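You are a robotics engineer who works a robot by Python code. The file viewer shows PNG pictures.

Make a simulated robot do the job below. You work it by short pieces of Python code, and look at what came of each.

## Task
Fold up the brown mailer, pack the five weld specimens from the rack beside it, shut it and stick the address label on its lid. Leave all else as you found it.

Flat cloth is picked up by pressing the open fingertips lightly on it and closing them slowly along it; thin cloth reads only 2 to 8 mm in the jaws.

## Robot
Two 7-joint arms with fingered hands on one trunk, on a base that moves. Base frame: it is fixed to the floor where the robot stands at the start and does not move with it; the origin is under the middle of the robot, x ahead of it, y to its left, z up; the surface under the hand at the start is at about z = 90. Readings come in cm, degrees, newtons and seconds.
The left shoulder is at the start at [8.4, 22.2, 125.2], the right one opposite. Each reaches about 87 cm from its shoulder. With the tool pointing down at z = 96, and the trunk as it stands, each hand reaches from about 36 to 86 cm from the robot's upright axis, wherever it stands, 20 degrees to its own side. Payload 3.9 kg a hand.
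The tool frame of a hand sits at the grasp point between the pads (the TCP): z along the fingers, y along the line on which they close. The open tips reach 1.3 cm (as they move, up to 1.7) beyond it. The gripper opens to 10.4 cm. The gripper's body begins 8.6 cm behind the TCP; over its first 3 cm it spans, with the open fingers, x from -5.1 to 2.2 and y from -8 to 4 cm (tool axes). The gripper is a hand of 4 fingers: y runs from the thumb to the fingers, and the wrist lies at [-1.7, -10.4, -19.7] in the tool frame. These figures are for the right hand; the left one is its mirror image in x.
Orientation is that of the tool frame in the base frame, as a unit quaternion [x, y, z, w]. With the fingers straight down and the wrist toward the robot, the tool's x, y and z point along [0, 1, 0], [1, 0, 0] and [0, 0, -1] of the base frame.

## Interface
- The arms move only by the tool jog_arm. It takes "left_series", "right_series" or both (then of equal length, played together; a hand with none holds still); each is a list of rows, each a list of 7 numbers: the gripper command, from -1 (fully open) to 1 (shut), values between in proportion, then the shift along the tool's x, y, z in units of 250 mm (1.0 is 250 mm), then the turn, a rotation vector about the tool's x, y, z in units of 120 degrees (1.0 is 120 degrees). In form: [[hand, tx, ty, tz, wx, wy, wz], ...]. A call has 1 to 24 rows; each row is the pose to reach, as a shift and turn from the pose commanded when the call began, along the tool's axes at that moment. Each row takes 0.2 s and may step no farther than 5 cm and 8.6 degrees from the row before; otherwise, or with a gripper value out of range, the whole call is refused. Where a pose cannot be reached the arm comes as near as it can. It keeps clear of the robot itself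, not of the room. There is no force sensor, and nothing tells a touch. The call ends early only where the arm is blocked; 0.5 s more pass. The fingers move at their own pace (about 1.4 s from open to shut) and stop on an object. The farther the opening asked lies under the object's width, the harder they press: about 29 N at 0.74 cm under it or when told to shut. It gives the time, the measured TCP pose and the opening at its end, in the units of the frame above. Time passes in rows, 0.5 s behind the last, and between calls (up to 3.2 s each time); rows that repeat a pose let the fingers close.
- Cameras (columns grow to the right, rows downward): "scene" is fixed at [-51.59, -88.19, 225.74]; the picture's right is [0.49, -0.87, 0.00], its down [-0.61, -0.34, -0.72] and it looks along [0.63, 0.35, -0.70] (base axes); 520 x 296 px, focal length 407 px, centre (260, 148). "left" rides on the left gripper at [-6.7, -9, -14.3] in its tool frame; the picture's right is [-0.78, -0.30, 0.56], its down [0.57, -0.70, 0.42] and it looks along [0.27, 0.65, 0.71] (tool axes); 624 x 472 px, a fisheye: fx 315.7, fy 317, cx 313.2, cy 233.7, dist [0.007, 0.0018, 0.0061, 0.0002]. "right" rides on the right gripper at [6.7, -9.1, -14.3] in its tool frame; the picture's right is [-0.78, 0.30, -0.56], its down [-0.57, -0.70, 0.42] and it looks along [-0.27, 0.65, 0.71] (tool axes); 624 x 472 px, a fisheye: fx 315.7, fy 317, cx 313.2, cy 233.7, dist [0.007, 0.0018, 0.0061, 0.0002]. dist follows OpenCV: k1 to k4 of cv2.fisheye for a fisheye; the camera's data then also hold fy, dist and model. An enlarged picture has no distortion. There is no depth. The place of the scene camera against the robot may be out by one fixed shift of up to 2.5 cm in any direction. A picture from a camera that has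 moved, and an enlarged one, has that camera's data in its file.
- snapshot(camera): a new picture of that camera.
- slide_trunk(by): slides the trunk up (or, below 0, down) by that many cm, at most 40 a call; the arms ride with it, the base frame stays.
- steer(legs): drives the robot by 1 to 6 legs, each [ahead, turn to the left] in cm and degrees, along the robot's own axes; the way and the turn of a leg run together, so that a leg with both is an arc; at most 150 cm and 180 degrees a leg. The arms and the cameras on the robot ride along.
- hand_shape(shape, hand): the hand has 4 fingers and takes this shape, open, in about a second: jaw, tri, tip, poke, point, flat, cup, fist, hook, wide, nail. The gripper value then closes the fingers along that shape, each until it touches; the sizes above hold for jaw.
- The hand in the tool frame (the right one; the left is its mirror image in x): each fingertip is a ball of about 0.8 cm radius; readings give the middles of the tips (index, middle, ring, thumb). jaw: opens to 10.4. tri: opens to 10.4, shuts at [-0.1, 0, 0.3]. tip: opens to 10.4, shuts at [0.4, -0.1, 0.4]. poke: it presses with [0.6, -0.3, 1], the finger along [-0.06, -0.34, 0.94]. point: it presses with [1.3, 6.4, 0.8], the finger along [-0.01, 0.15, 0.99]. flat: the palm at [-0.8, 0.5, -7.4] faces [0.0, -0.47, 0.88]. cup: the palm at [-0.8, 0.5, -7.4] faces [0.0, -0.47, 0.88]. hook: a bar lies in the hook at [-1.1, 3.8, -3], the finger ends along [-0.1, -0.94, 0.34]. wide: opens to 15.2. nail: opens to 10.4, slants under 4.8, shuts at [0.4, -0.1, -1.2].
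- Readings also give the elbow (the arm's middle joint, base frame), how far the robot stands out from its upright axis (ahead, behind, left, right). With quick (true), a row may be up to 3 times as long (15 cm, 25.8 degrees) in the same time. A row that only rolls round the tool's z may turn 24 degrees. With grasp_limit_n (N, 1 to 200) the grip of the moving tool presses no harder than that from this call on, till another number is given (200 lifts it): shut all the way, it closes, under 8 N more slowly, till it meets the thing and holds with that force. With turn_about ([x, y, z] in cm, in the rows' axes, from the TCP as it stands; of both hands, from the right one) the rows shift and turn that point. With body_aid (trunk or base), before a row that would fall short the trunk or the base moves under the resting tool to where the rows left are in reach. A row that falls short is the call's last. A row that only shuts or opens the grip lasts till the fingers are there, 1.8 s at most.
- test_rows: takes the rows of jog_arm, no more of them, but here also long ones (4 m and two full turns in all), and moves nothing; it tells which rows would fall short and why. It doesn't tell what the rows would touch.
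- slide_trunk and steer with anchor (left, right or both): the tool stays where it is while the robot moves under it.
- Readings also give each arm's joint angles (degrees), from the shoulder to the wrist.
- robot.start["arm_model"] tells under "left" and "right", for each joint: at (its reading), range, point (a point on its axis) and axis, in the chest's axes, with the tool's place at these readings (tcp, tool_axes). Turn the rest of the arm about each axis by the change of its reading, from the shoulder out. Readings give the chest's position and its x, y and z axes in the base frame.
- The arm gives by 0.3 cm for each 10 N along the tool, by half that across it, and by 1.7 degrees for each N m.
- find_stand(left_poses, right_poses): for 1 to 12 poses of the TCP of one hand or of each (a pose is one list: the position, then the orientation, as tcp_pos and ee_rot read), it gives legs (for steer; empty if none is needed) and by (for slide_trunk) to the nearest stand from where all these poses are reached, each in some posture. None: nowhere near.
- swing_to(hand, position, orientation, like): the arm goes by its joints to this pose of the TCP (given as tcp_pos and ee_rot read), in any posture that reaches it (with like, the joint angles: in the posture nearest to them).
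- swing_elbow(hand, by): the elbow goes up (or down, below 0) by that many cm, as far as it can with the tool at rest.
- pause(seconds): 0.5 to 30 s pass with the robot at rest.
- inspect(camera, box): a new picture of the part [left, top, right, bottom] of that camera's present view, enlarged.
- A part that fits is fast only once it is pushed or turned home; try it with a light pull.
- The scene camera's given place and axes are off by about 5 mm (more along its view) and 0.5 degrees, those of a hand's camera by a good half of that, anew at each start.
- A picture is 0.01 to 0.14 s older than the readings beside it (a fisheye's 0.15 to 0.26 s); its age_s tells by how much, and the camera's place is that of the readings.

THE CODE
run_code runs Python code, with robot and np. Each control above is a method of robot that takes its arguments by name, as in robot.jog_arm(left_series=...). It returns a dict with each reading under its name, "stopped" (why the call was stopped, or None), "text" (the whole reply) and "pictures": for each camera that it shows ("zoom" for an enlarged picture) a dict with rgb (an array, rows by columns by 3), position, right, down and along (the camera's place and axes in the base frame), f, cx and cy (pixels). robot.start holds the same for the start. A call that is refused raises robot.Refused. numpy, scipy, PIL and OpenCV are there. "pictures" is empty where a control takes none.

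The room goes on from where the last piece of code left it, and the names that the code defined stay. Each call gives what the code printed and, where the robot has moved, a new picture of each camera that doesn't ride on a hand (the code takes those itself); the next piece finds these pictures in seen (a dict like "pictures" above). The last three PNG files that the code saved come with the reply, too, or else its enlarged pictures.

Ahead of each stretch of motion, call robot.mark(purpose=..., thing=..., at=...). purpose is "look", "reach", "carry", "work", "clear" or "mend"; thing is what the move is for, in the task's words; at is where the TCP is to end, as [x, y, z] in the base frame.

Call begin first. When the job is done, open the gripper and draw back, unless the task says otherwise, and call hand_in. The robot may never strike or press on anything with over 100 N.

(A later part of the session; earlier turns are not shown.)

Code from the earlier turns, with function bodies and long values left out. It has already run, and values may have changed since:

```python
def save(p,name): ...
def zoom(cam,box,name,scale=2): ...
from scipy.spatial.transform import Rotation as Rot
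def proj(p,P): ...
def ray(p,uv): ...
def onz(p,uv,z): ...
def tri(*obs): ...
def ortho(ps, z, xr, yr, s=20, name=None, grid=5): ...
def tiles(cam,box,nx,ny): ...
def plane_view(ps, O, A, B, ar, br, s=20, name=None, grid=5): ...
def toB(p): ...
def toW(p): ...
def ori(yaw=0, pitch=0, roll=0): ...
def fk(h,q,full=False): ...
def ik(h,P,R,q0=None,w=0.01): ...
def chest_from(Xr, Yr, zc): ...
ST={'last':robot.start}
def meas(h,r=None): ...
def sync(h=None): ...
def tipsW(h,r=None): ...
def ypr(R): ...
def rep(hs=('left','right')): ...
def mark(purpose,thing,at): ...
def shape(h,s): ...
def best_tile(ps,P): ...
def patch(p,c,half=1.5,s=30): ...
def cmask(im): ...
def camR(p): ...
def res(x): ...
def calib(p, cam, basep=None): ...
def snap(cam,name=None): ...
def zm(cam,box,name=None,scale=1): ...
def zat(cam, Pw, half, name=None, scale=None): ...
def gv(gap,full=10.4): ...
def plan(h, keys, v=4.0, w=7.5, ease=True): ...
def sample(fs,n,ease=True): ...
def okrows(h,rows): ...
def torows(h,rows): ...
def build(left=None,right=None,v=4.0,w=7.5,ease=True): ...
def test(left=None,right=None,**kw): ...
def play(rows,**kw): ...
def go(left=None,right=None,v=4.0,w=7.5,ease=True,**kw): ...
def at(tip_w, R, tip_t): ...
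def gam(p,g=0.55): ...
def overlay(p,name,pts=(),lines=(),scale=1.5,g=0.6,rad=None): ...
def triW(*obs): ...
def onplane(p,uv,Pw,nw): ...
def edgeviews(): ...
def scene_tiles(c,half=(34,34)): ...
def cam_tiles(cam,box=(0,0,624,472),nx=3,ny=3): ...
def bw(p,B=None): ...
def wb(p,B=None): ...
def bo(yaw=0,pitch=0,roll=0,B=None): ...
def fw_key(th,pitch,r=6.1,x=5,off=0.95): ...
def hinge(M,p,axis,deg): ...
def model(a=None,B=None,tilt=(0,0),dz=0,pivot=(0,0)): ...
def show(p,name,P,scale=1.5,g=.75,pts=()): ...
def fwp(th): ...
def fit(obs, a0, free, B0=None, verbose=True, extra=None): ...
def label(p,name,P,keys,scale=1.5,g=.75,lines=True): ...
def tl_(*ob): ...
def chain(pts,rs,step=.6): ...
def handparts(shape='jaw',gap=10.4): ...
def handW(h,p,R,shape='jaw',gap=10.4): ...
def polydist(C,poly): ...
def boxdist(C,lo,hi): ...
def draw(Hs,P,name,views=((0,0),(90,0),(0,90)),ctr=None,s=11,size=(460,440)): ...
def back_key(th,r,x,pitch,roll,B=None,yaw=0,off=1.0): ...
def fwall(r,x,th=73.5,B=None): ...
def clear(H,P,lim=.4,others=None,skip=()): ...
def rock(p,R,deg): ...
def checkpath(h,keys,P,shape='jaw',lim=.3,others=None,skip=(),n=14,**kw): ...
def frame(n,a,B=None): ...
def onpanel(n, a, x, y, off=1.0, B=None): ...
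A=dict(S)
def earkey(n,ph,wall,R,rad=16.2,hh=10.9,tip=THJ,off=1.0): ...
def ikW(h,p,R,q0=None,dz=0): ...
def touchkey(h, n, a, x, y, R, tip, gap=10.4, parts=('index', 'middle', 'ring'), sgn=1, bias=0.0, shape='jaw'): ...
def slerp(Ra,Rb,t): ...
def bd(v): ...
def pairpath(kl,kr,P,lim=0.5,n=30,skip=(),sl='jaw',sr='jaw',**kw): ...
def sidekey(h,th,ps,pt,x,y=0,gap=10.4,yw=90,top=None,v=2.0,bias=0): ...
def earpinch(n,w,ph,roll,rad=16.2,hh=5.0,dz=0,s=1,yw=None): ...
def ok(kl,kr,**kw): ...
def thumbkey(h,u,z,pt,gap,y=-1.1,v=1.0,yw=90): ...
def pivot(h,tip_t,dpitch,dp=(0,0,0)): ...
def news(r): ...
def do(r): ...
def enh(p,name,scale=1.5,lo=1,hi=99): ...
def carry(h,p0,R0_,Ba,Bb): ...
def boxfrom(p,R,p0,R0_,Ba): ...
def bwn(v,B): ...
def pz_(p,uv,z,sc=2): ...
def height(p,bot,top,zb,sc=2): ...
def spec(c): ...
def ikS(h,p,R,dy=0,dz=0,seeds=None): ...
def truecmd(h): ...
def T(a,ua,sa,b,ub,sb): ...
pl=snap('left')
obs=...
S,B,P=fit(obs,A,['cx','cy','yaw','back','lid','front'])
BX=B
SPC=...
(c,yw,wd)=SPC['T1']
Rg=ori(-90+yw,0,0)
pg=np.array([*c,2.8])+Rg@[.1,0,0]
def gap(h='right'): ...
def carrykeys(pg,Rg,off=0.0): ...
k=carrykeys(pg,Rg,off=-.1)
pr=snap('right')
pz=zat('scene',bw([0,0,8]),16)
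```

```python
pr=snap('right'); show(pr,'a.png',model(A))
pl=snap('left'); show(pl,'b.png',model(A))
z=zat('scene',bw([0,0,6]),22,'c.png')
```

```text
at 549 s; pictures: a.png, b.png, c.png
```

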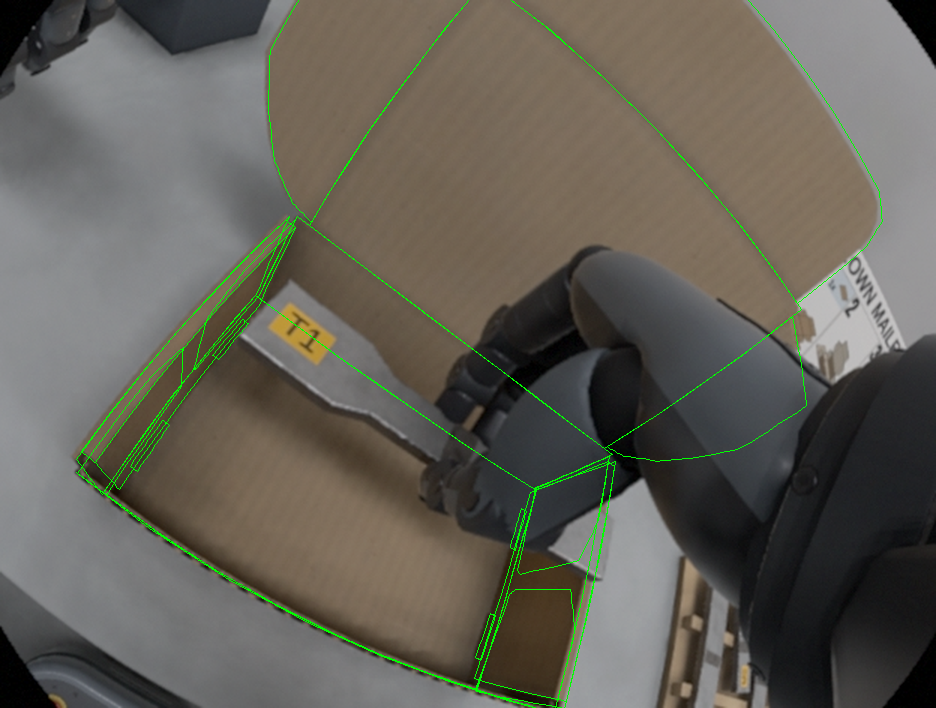

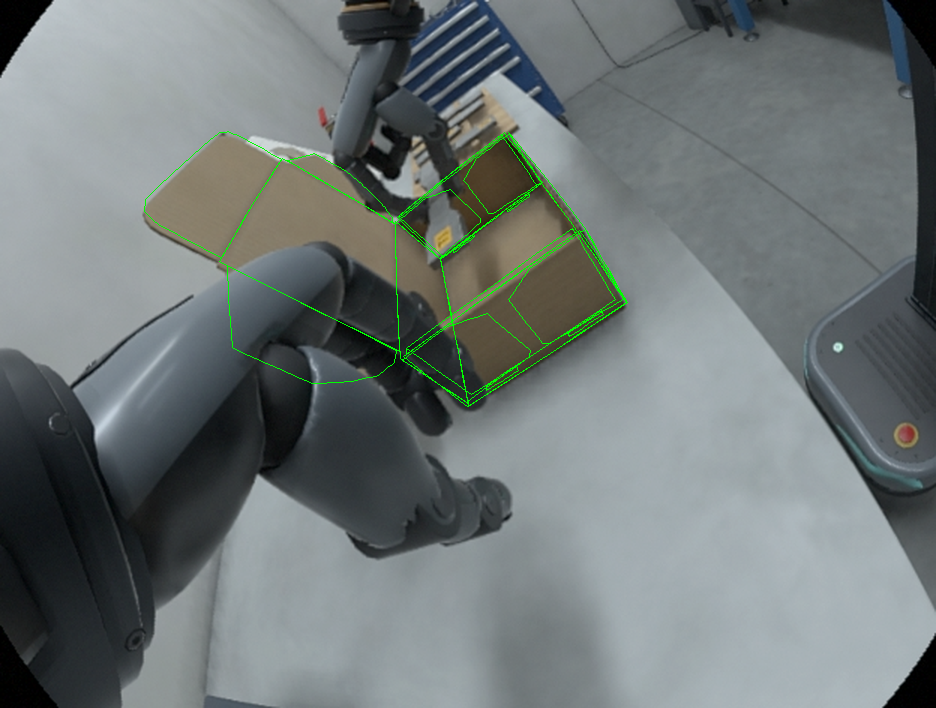

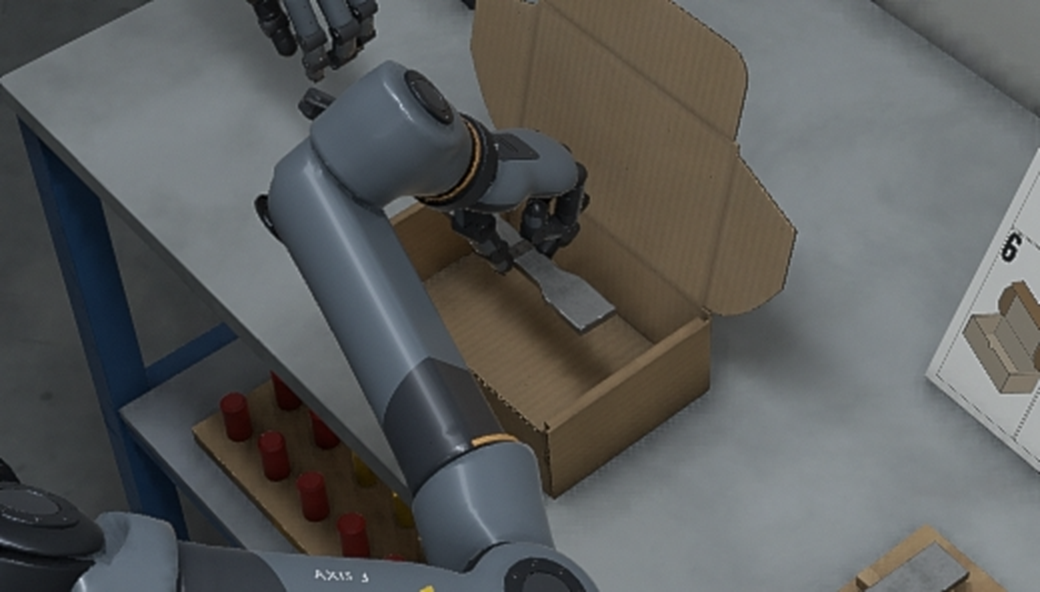

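```python
for uv in [(243,333),(291,281),(603,572)]: print(np.round(wb(pz_(pr,uv,11.0,1.5)),2))
for uv in [(580,326),(615,309)]: print(np.round(wb(pz_(z,uv,11.0,2)),2))
def barpoly(p,R,L,w,dz,off=0):
    c=np.array([[-L/2,-w/2],[L/2,-w/2],[L/2,w/2],[-L/2,w/2],[-L/2,-w/2]]); 
    return np.array([p+R@np.array([x+off,y,dz]) for x,y in c])
p,R=meas('right')
overlay(pr,'a.png',(),[barpoly(p,R,18,3.2,.1,-.1),barpoly(p,R,18,3.2,.9,-.1)],1.5,.75)
overlay(pl,'b.png',(),[barpoly(p,R,18,3.2,.1,-.1),barpoly(p,R,18,3.2,.9,-.1)],1.5,.75)
for zz in (1.6,2.5,5):
    print(zz,clear(handW('right',bw([0,.2,zz]),bo(0,0,0),'jaw',3.0),model(A),1.5))
```

```text
[-9.14 -1.01 11.  ]
[-9.02  2.01 11.  ]
[ 8.97 -1.31 11.  ]
[ 8.27 -1.54 11.  ]
[ 8.75  1.3  11.  ]
1.6 index-base 0.2; index-table 0.4; middle-base 0.1; middle-table 0.4; ring-base 0.5; ring-table 0.8; thumb-base 0.3; thumb-table 0.6
2.5 index-base 1.1; index-table 1.3; middle-base 1.0; middle-table 1.3; ring-base 1.4; thumb-base 1.2; thumb-table 1.5
5 
at 549 s; pictures: a.png, b.png
```

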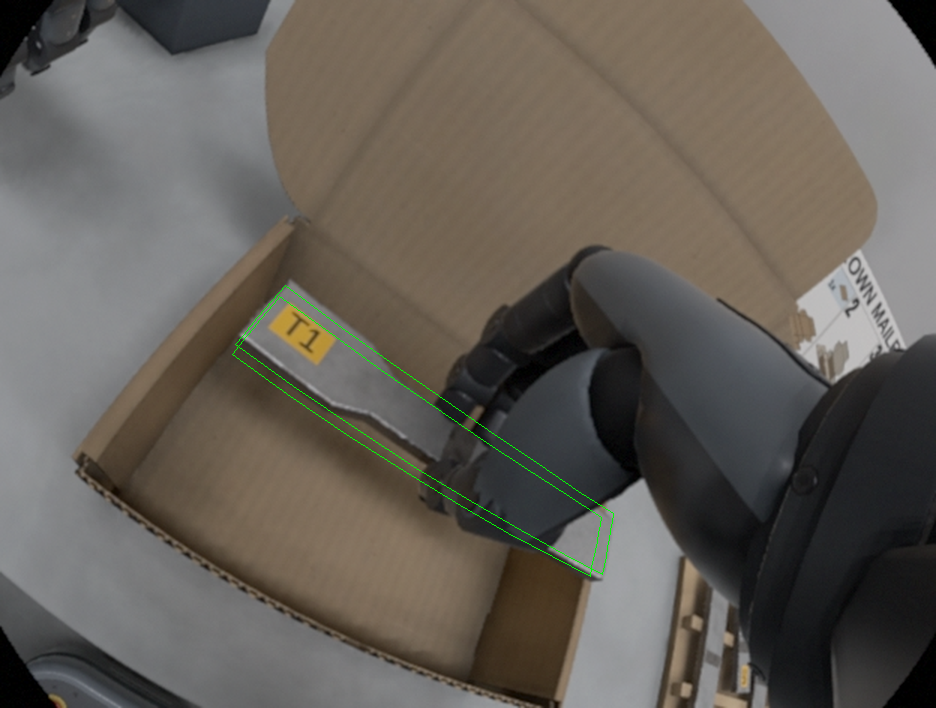

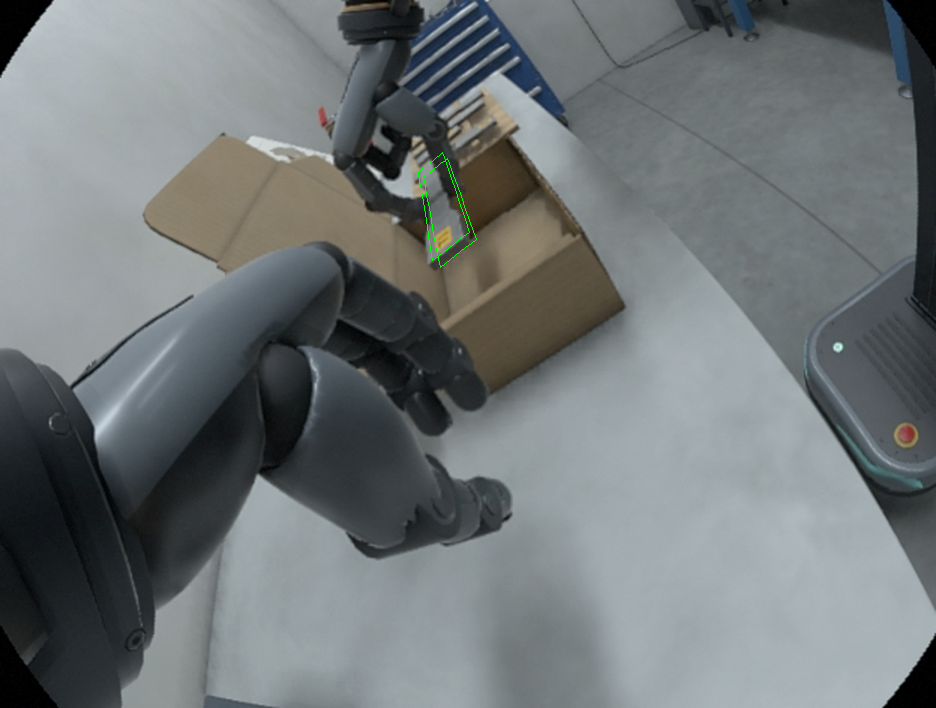

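```python
RP=bo(0,0,0)
pd=bw([0,.2,1.65])
k=[(bw([0,.2,3.2]),RP,1,3.0),(pd,RP,1,0.8)]
ok(None,k)
mark('carry','weld specimen T1',pd)
go(None,k)
rep(['right'])
mark('clear','weld specimen T1',pd)
go(None,[(pd,RP,gv(2.9))])
rep(['right'])
pr=snap('right'); show(pr,'a.png',{})
```

```text
right tcp [ 7.2  -5.69  1.53] ypr [ 1.5  0.2 -0.1] dev [-0.06  0.01 -0.12] 0.2 gap 1.43 tri
   tips(tool) [[0.84, 1.38, 0.36], [-1.16, 1.41, 0.34], [-3.01, -0.43, -6.41], [0.07, -1.55, 0.19]] 
   tips(W) [[6.32, -4.33, 1.17], [8.32, -4.25, 1.2], [10.2, -6.06, 7.95], [7.17, -7.24, 1.33]] 
   q [44.2, 34.2, -64.2, 106.3, 18.5, -80.1, 74.3] elbow [ 40. -33.  19.]
right tcp [ 7.36 -5.67  1.53] ypr [ 1.5  0.2 -0.1] dev [ 0.1   0.02 -0.12] 0.2 gap 3.07 tri
   tips(tool) [[0.88, 2.13, 0.42], [-1.09, 2.22, 0.37], [-3.1, -0.68, -5.43], [-0.02, -2.55, 0.33]] 
   tips(W) [[6.43, -3.57, 1.11], [8.4, -3.43, 1.17], [10.47, -6.29, 6.97], [7.45, -8.22, 1.19]] 
   q [44.2, 34.3, -64.1, 106.3, 18.6, -80.1, 74.2] elbow [ 40. -33.  19.]
at 552 s; pictures: scene, a.png
```

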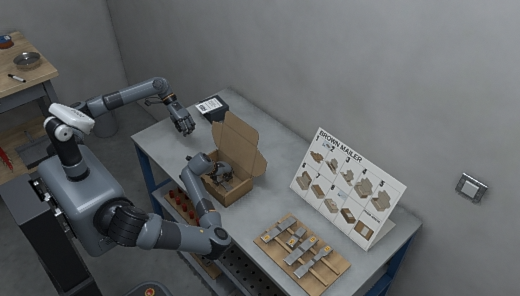

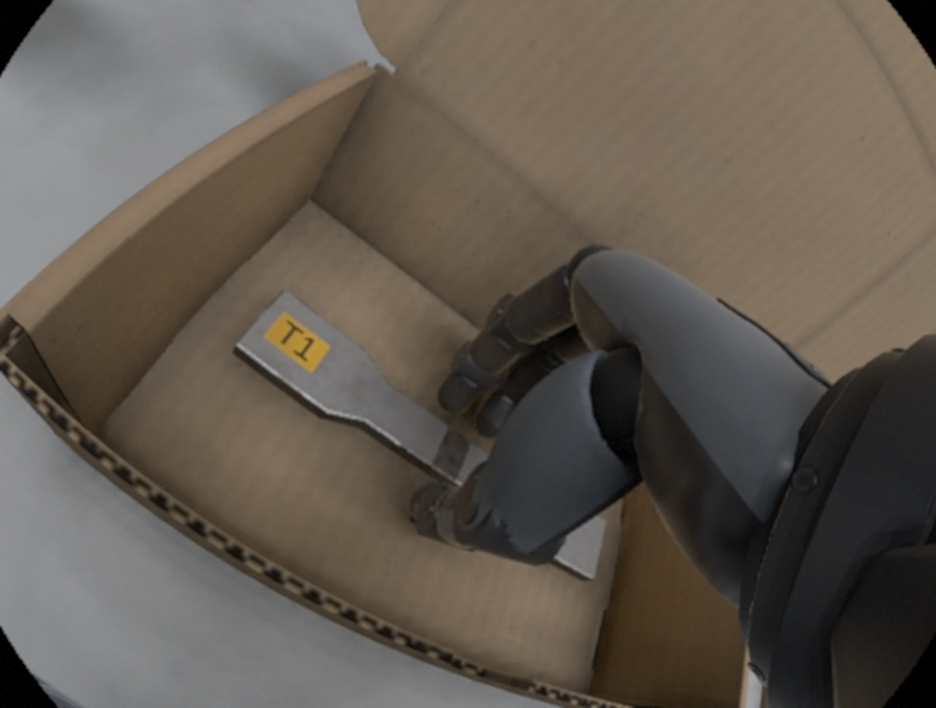

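```python
def grasp(n,dy=0.):
    (X,Y),yw,w=SPC[n]; Rg=ori(-90+yw,0,0); pg=np.array([X,Y,2.8])+Rg@np.array([.1,0,0])+Rot.from_euler('z',yw,degrees=True).apply([0,dy,0]); return pg,Rg,w
def outkeys(pg,Rg,g,off=0.,zh=6.0):
    top=bw([off,0.2,10.3]); yw0=np.degrees(np.arctan2(-Rg[0,1],Rg[1,1])); d=pg[0]-top[0]
    return [(bw([off+.1,0.2,8.0]),RP,None,3.5),(bw([off+3.5,0.0,11.3]),RP,None),(np.array([top[0]+max(.42*d,19),-6.5,11.5]),ori(yw0*.2,0,0),g),(np.array([pg[0]-.15*d,-6.2,9.3]),ori(yw0*.8,0,0),g),(np.r_[pg[:2],zh],Rg,g,3.0)]
pg,Rg,w=grasp('T2'); print(pg)
k=outkeys(pg,Rg,gv(w+1.2))
checkpath('right',k,model(A),lim=.8,n=40)
ok(None,k+[(pg,Rg)])
mark('reach','weld specimen T2',np.r_[pg[:2],6])
go(None,k)
rep(['right'])
def spoly(n,zt=2.7):
    (X,Y),yw,w=SPC[n]; L,W={'T':(18,3.2),'B':(16,3.4),'M':(9.7,2.95)}[n[0]]
    return np.array([np.array([X,Y,zt])+Rot.from_euler('z',yw,degrees=True).apply([x,y,0]) for x,y in [(-W/2,-L/2),(W/2,-L/2),(W/2,L/2),(-W/2,L/2),(-W/2,-L/2)]])
pr=snap('right'); overlay(pr,'a.png',(),[spoly(n) for n in ('T2','B1','M1','B2')],1.5,.75)
```

```text
[61.12157073 -5.33001234  2.8       ]
  right t=0.00 [0.  0.2 1.6] index-base 0.2; index-table 0.5; middle-base 0.2; middle-table 0.4; ring-base 0.6; thumb-base 0.3; thumb-table 0.6
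right tcp [61.06 -5.44  6.15] ypr [-91.1   0.2   0. ] dev [-0.06 -0.11  0.15] 0.3 gap 3.0 tri
   tips(tool) [[0.92, 2.34, 0.48], [-1.09, 2.22, 0.37], [-3.1, -0.68, -5.43], [0.02, -2.4, 0.28]] 
   tips(W) [[63.42, -4.57, 5.68], [63.26, -6.58, 5.79], [60.3, -8.53, 11.58], [58.66, -5.38, 5.86]] 
   q [29.2, 63.7, -30.3, 84.3, 33.3, -98.1, 104.8] elbow [ 52. -42.  24.]
at 557 s; pictures: scene, a.png
```

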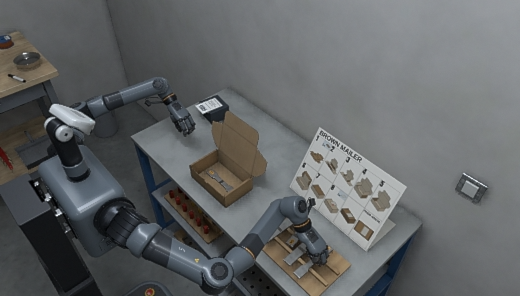

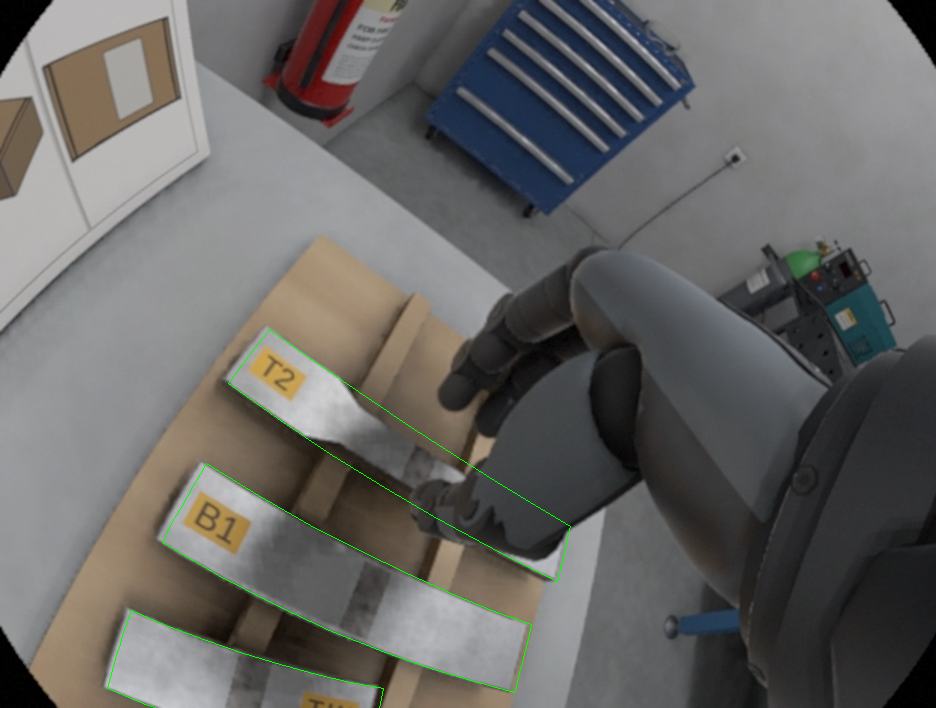

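```python
zc=zm('right',[10,0,150,120],'b.png',1.5)
mark('reach','weld specimen T2',pg)
go(None,[(pg,Rg,None,1.6)])
go(None,[(pg,Rg,1)])
rep(['right'])
assert 1.1<gap('right')<2.1
k=carrykeys(pg,Rg,0.)
ok(None,k)
mark('carry','weld specimen T2',k[-1][0])
go(None,k)
rep(['right'])
p,R=meas('right'); pr=snap('right')
overlay(pr,'a.png',(),[barpoly(p,R,18,3.2,.1,-.1)]+list(model(A).values()),1.5,.75)
```

```text
right tcp [61.16 -5.29  2.85] ypr [-91.    0.3   0.1] dev [0.04 0.04 0.05] 0.4 gap 1.77 tri
   tips(tool) [[0.75, 1.63, 0.31], [-1.04, 1.49, 0.26], [-3.03, -0.72, -6.13], [0.05, -1.49, 0.26]] 
   tips(W) [[62.8, -4.56, 2.55], [62.63, -6.35, 2.6], [60.35, -8.31, 8.97], [59.67, -5.21, 2.58]] 
   q [28.3, 61.4, -32.0, 81.4, 31.2, -94.8, 105.8] elbow [ 52. -42.  23.]
right tcp [ 7.32 -5.65 11.14] ypr [1.5 0.1 0.1] dev [ 0.06  0.05 -0.16] 0.1 gap 1.73 tri
   tips(tool) [[0.75, 1.63, 0.31], [-1.04, 1.49, 0.26], [-3.05, -0.58, -6.37], [0.05, -1.49, 0.26]] 
   tips(W) [[6.53, -4.03, 10.83], [8.32, -4.13, 10.88], [10.39, -6.15, 17.5], [7.31, -7.14, 10.88]] 
   q [50.5, 35.8, -56.3, 113.6, 28.0, -91.0, 71.3] elbow [ 40. -31.  22.]
at 563 s; pictures: scene, b.png, a.png
```

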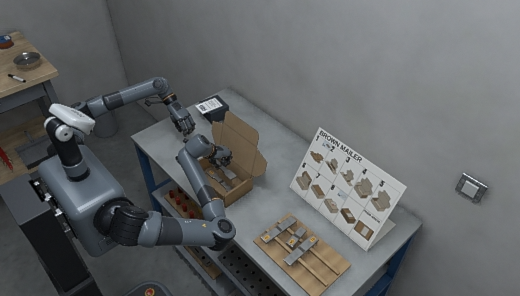

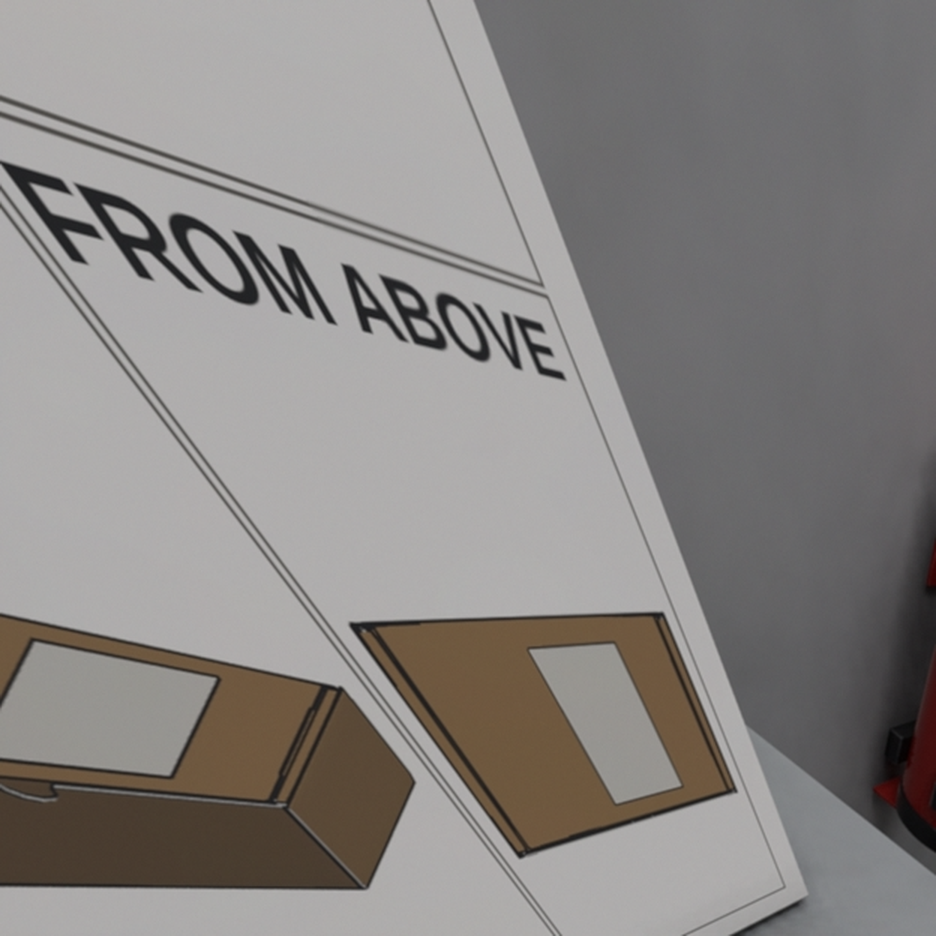

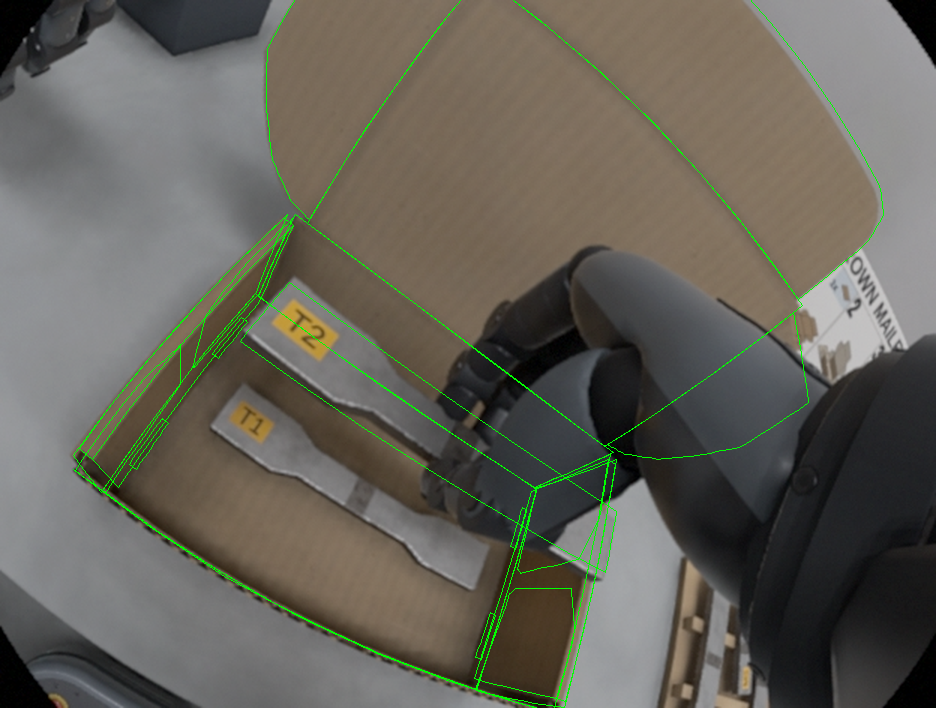

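```python
def place(n,zt,w,off=0.):
    pd=bw([off,.2,zt]); k=[(bw([off,.2,zt+1.5]),RP,1,3.0),(pd,RP,1,0.8)]
    ok(None,k); mark('carry','weld specimen '+n,pd); go(None,k); rep(['right'])
    mark('clear','weld specimen '+n,pd); go(None,[(pd,RP,gv(w+1.0))]); rep(['right'])
place('T2',2.0,1.9)
pr=snap('right'); show(pr,'b.png',{})
pg,Rg,w=grasp('M1',2.8); print(pg)
k=outkeys(pg,Rg,gv(w+.6))
checkpath('right',k,model(A),lim=.5,n=40)
ok(None,k+[(pg,Rg)])
mark('reach','weld specimen M1',np.r_[pg[:2],6])
go(None,k)
rep(['right'])
pr=snap('right'); overlay(pr,'a.png',(),[spoly(n) for n in ('B1','M1','B2')],1.5,.75)
```

```text
right tcp [ 7.27 -5.63  2.03] ypr [ 1.5 -0.   0.2] dev [0.02 0.07 0.03] 0.2 gap 1.73 tri
   tips(tool) [[0.75, 1.63, 0.31], [-1.04, 1.49, 0.26], [-3.05, -0.58, -6.37], [0.05, -1.49, 0.26]] 
   tips(W) [[6.48, -4.02, 1.72], [8.27, -4.11, 1.77], [10.35, -6.13, 8.39], [7.26, -7.12, 1.77]] 
   q [44.7, 34.7, -64.0, 106.8, 19.5, -80.2, 74.4] elbow [ 40. -33.  19.]
right tcp [ 7.25 -5.6   2.  ] ypr [1.5 0.1 0.2] dev [-0.    0.09  0.  ] 0.2 gap 2.9 tri
   tips(tool) [[0.97, 2.2, 0.37], [-1.13, 2.16, 0.31], [-3.02, -0.68, -5.62], [0.02, -2.34, 0.27]] 
   tips(W) [[6.23, -3.43, 1.64], [8.33, -3.42, 1.69], [10.31, -6.22, 7.61], [7.29, -7.94, 1.72]] 
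   q [44.7, 34.6, -64.1, 106.8, 19.4, -80.2, 74.5] elbow [ 40. -33.  19.]
[49.19135271  0.198146    2.8       ]
right tcp [49.22  0.19  5.94] ypr [-81.7   0.1   0. ] dev [ 0.03 -0.01 -0.06] 0.3 gap 3.34 tri
   tips(tool) [[0.87, 2.52, 0.36], [-1.08, 2.55, 0.37], [-3.04, -0.7, -5.33], [0.05, -2.57, 0.36]] 
   tips(W) [[51.59, 1.41, 5.59], [51.9, -0.52, 5.57], [48.96, -2.92, 11.27], [46.67, -0.13, 5.57]] 
   q [39.0, 52.9, -38.5, 84.0, 28.7, -101.7, 105.3] elbow [ 48. -37.  23.]
at 570 s; pictures: scene, b.png, a.png
```

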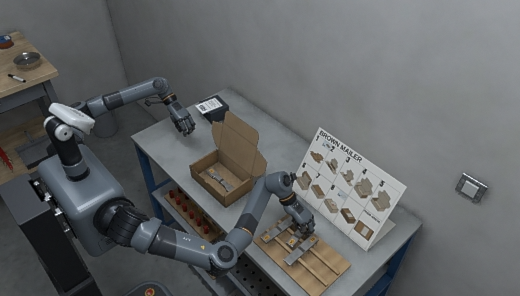

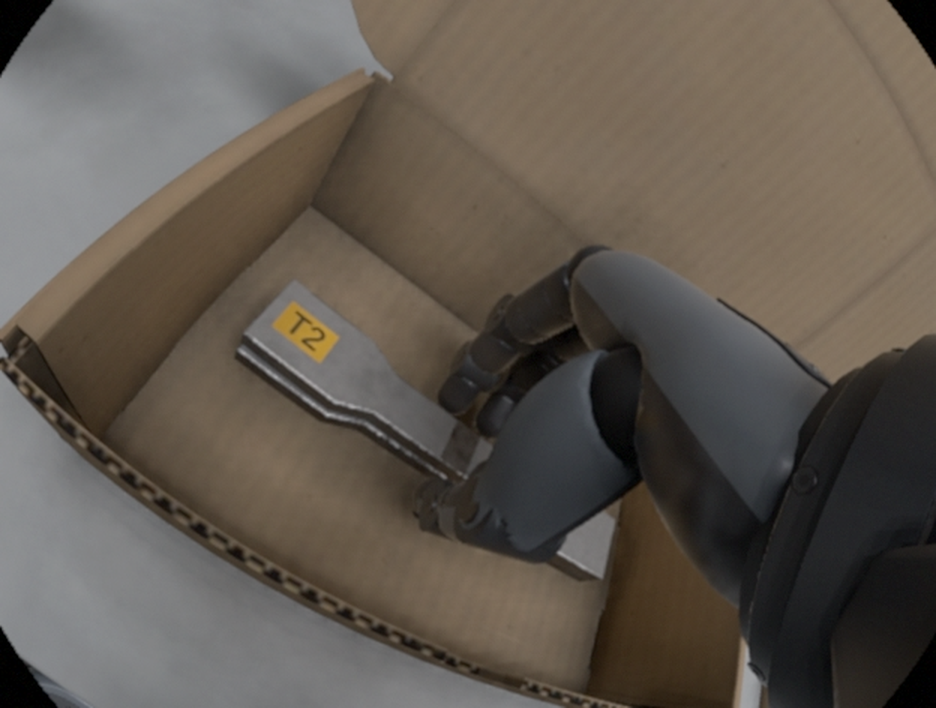

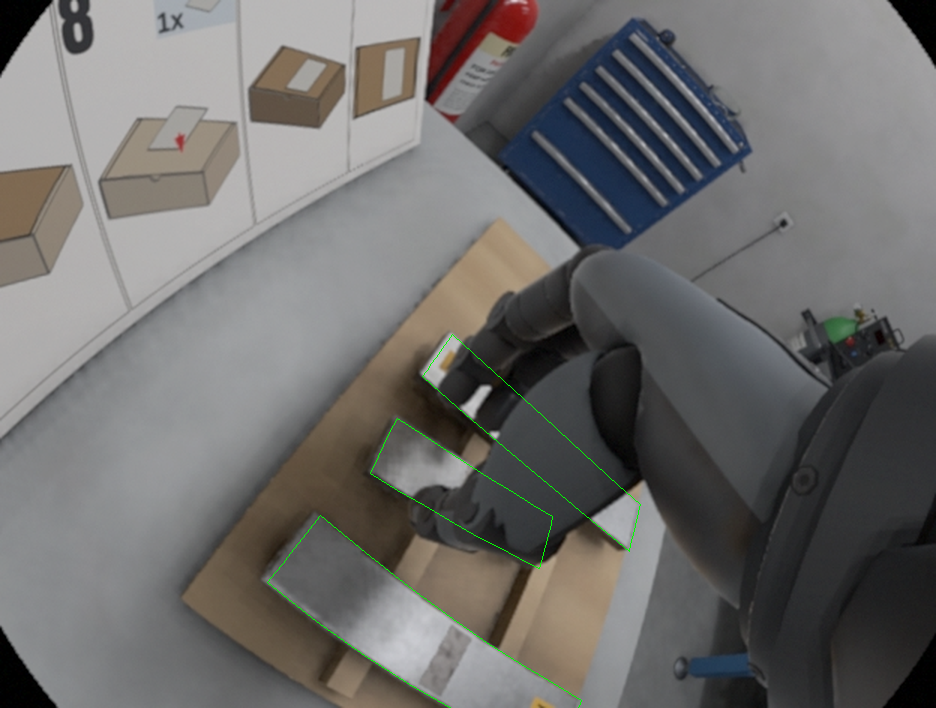

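```python
Pn={n:spoly(n) for n in ('B1','B2','M1')}
for zz in (2.8,3.0):
  for g in (3.4,2.9):
    print(zz,g,clear(handW('right',np.r_[pg[:2],zz],Rg,'jaw',g),Pn,1.0,skip=('rack',)))
zc=zat('right',[49.3,0,2.7],5,'b.png')
overlay(zc,'b.png',(),[spoly(n) for n in ('B1','M1','B2')],1.5,.75)
```

```text
2.8 3.4 index-B1 0.5; index-M1 0.1; middle-B1 0.0; middle-M1 0.2; ring-B1 0.1; ring-M1 0.1; thumb-B2 1.0; thumb-M1 0.2
2.8 2.9 index-B1 0.7; index-M1 -0.1; middle-B1 0.2; middle-M1 -0.1; ring-B1 0.3; ring-M1 -0.1; thumb-M1 -0.0
3.0 3.4 index-B1 0.6; index-M1 0.1; middle-B1 0.1; middle-M1 0.1; ring-B1 0.2; ring-M1 0.2; thumb-M1 0.2
3.0 2.9 index-B1 0.8; index-M1 -0.1; middle-B1 0.3; middle-M1 -0.1; ring-B1 0.4; ring-M1 -0.1; thumb-M1 -0.1
at 570 s; pictures: b.png
```

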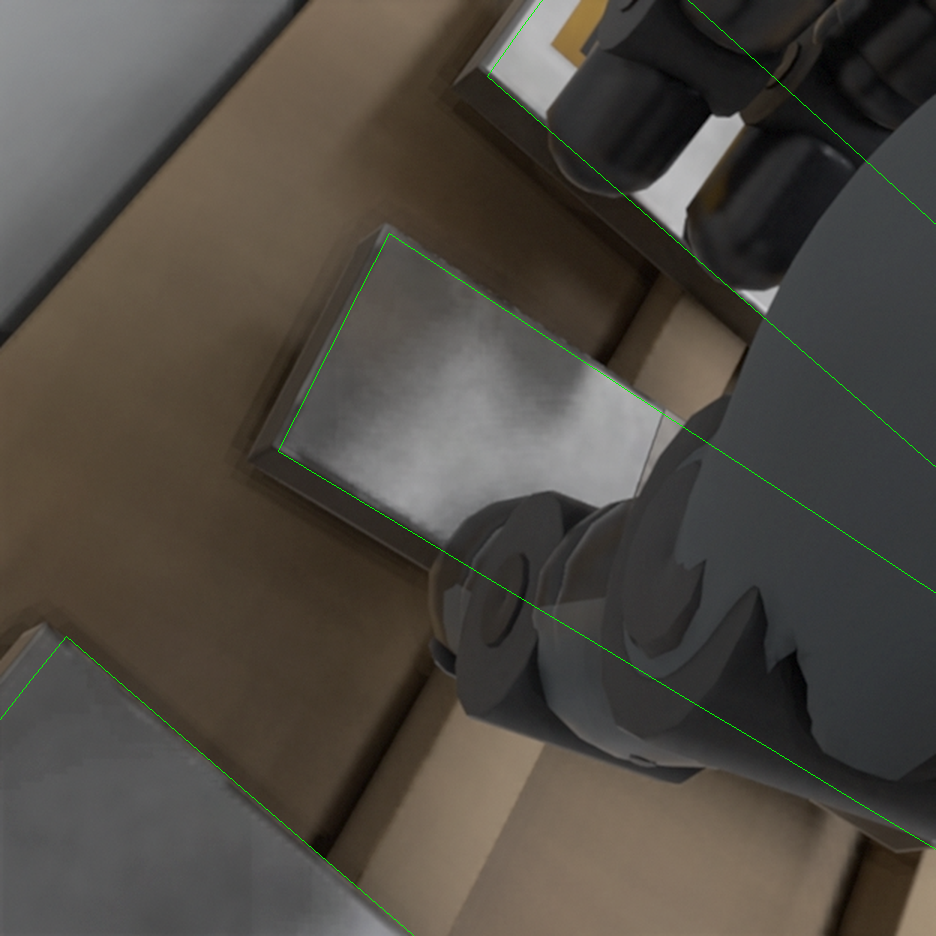

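```python
pg,Rg,w=grasp('M1',3.05); pg[2]=2.85; pg[0]-=0.05
mark('reach','weld specimen M1',pg)
go(None,[(pg,Rg,None,1.0)])
rep(['right'])
go(None,[(pg,Rg,1)])
rep(['right'])
assert 2.3<gap('right')<3.3
k=carrykeys(pg,Rg,-3.05)
checkpath('right',k,model(A),lim=.5,n=40,skip=('rack',))
ok(None,k)
mark('carry','weld specimen M1',k[-1][0])
go(None,k)
rep(['right'])
p,R=meas('right'); pr=snap('right')
overlay(pr,'a.png',(),[barpoly(p,R,9.7,2.95,.15,-3.15)]+list(model(A).values()),1.5,.75)
pl=snap('left'); overlay(pl,'b.png',(),[barpoly(p,R,9.7,2.95,.15,-3.15)],1.5,.75)
```

```text
right tcp [49.04  0.58  3.16] ypr [-81.6   0.6   0.2] dev [-0.07  0.13  0.31] 0.6 gap 3.37 tri
   tips(tool) [[0.87, 2.52, 0.36], [-1.09, 2.31, 0.29], [-3.04, -0.7, -5.33], [0.05, -2.57, 0.36]] 
   tips(W) [[51.41, 1.81, 2.83], [51.48, -0.16, 2.89], [48.74, -2.55, 8.47], [46.49, 0.26, 2.78]] 
   q [38.2, 50.7, -40.3, 80.7, 26.7, -98.4, 106.4] elbow [ 47. -37.  22.]
right tcp [49.13  0.52  3.1 ] ypr [-81.6   0.7   0.2] dev [0.02 0.08 0.25] 0.7 gap 2.29 tri
   tips(tool) [[0.93, 2.09, 0.33], [-1.12, 2.17, 0.33], [-3.0, -0.71, -6.23], [-0.15, -2.1, 0.18]] 
   tips(W) [[51.06, 1.75, 2.8], [51.44, -0.27, 2.79], [48.79, -2.58, 9.31], [47.08, 0.07, 2.89]] 
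   q [38.2, 50.7, -40.3, 80.6, 26.6, -98.3, 106.4] elbow [ 47. -37.  22.]
Traceback (most recent call last):
  File "code166", line 7, in <module>
    assert 2.3<gap('right')<3.3
           ^^^^^^^^^^^^^^^^^^^^
AssertionError
at 573 s; pictures: scene
```

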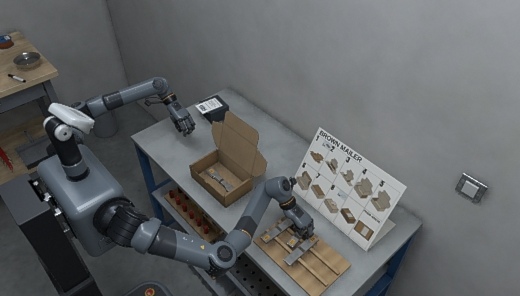

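```python
pr=snap('right'); overlay(pr,'a.png',(),[spoly(n) for n in ('B1','M1','B2')],1.5,.75)
zc=zat('right',[49.3,0,2.7],5,'b.png')
overlay(zc,'b.png',(),[spoly(n) for n in ('B1','M1','B2')],1.5,.6)
zs=zat('scene',[49.3,-2,2.7],8,'c.png')
```

```text
at 573 s; pictures: a.png, b.png, c.png
```

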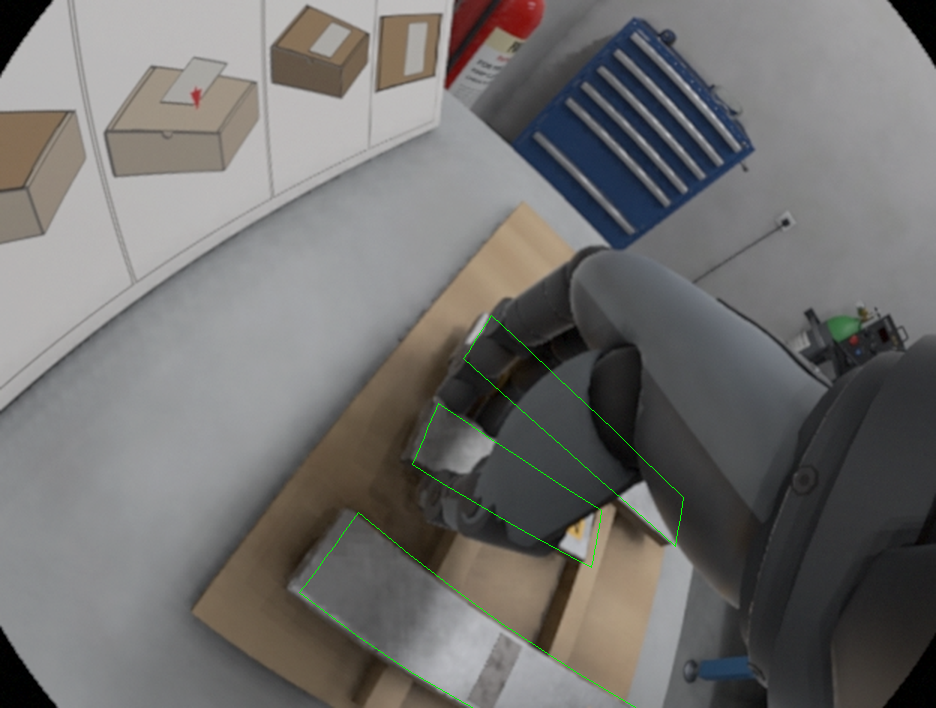

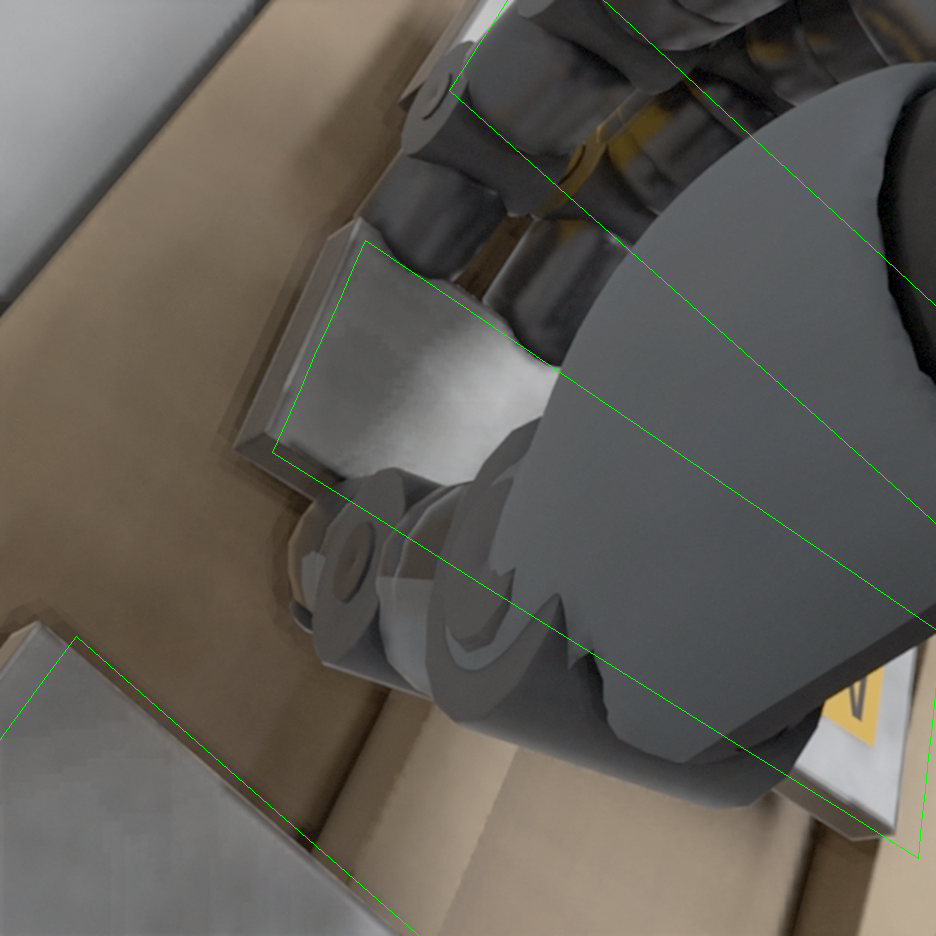

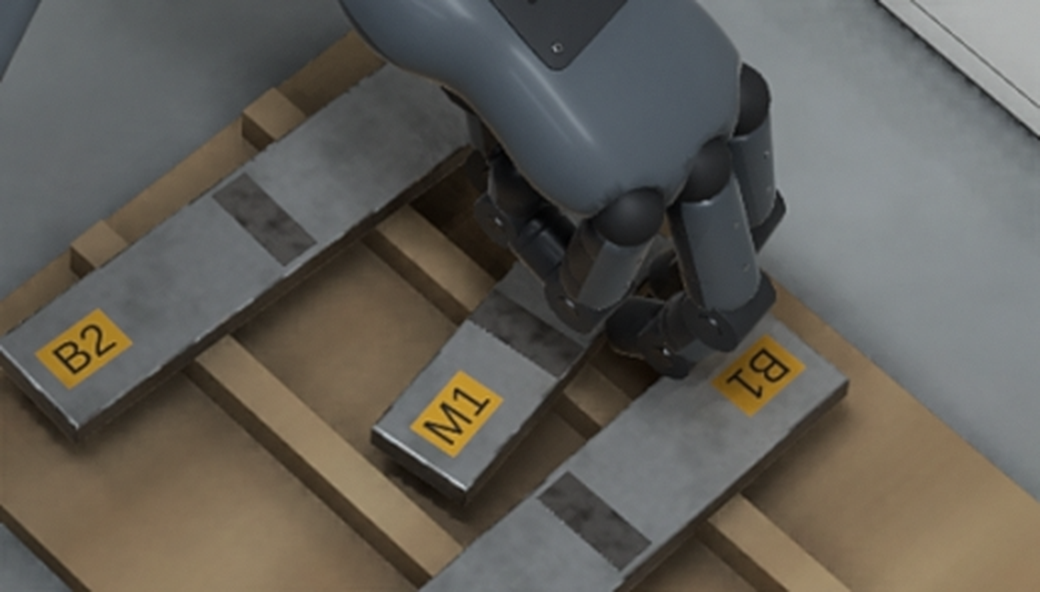

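```python
mark('carry','weld specimen M1',pg+[0,0,2.2])
go(None,[(pg+[0,0,2.2],Rg,1,0.8)])
rep(['right'])
p,R=meas('right')
zc=zat('right',[49.3,-1,4.7],7,'b.png')
overlay(zc,'b.png',(),[barpoly(p,R,9.7,2.95,.4,-3.0)],1.5,.6)
zs=zat('scene',[49.3,-2,3.7],8,'c.png')
overlay(zs,'c.png',(),[barpoly(p,R,9.7,2.95,.4,-3.0),spoly('B1'),spoly('B2')],2,.75)
```

```text
right tcp [49.27  0.38  5.03] ypr [-81.6   0.1   0.2] dev [ 0.17 -0.06 -0.02] 0.3 gap 2.28 tri
   tips(tool) [[0.93, 2.09, 0.33], [-1.12, 2.17, 0.33], [-2.99, -0.52, -6.45], [-0.15, -2.1, 0.18]] 
   tips(W) [[51.2, 1.61, 4.71], [51.58, -0.41, 4.7], [49.19, -2.68, 11.47], [47.22, -0.07, 4.85]] 
   q [38.7, 51.7, -38.7, 82.6, 27.5, -100.6, 105.3] elbow [ 48. -37.  23.]
at 574 s; pictures: scene, b.png, c.png
```

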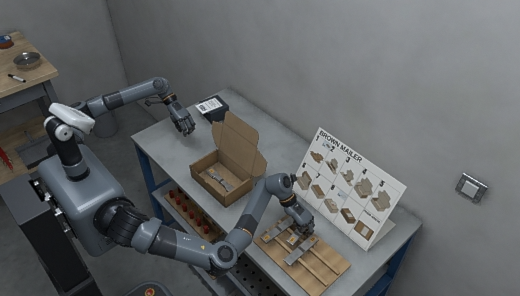

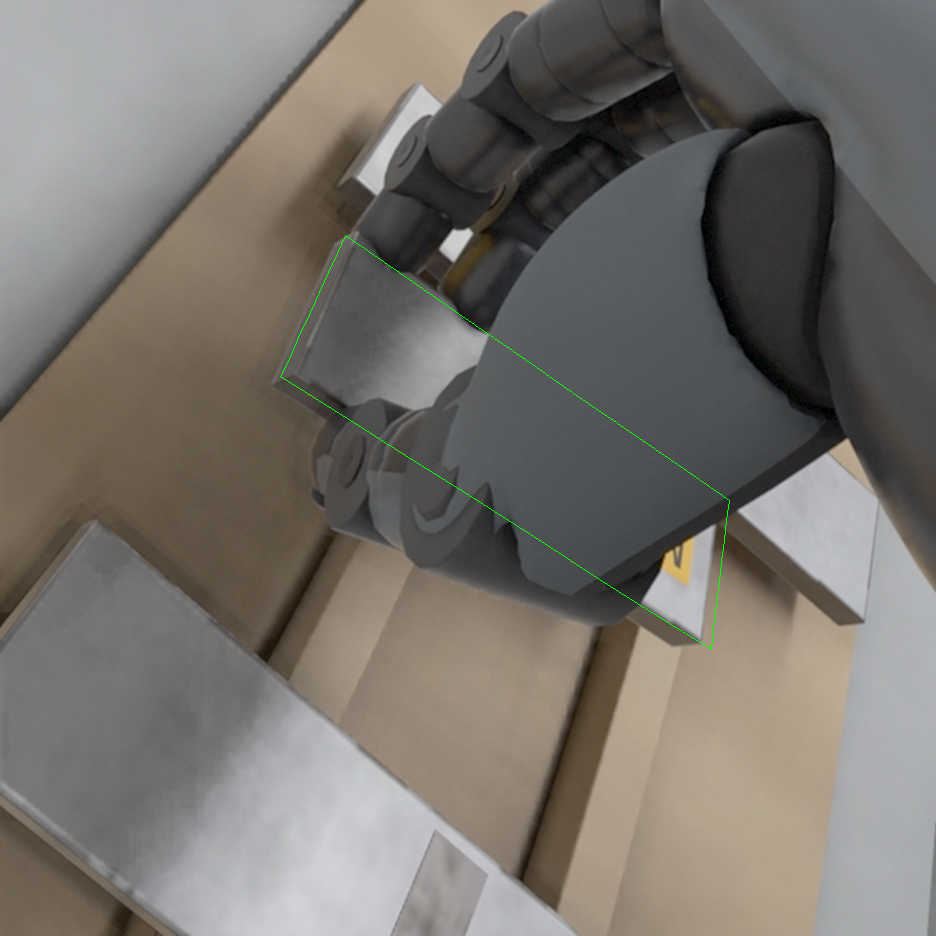

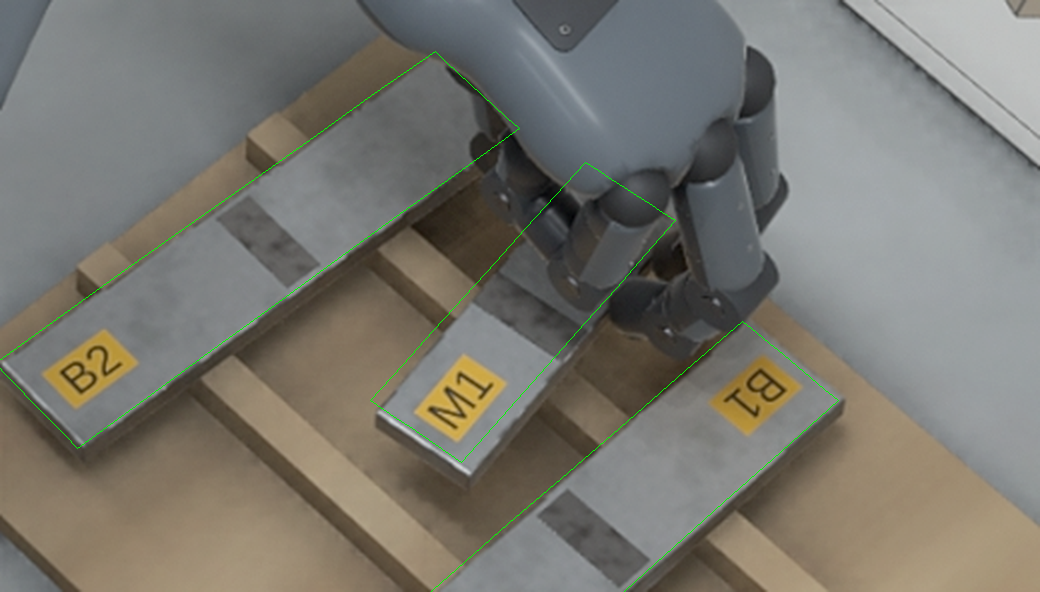

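```python
Pq=T(zc,(703,637),1.5,zs,(378,412),2); print(Pq)
try: print(R.T@(np.array(Pq[0] if isinstance(Pq,tuple) else Pq)-p))
except Exception as e: print(e)
zc2=zat('right',[49.3,-1,4.7],7,'b.png')
overlay(zc2,'b.png',(),[barpoly(p,R,9.7,2.95,.4,-3.0)],1.5,.6)
zs2=zat('scene',[49.3,-2,3.7],8,'c.png')
overlay(zs2,'c.png',(),[barpoly(p,R,9.7,2.95,.4,-3.0),spoly('B1'),spoly('B2')],2,.75)
```

```text
(array([49.22, -7.57,  4.34]), array([0., 0.]))
[-7.86375734 -1.21070876  0.65529019]
at 574 s; pictures: b.png, c.png
```

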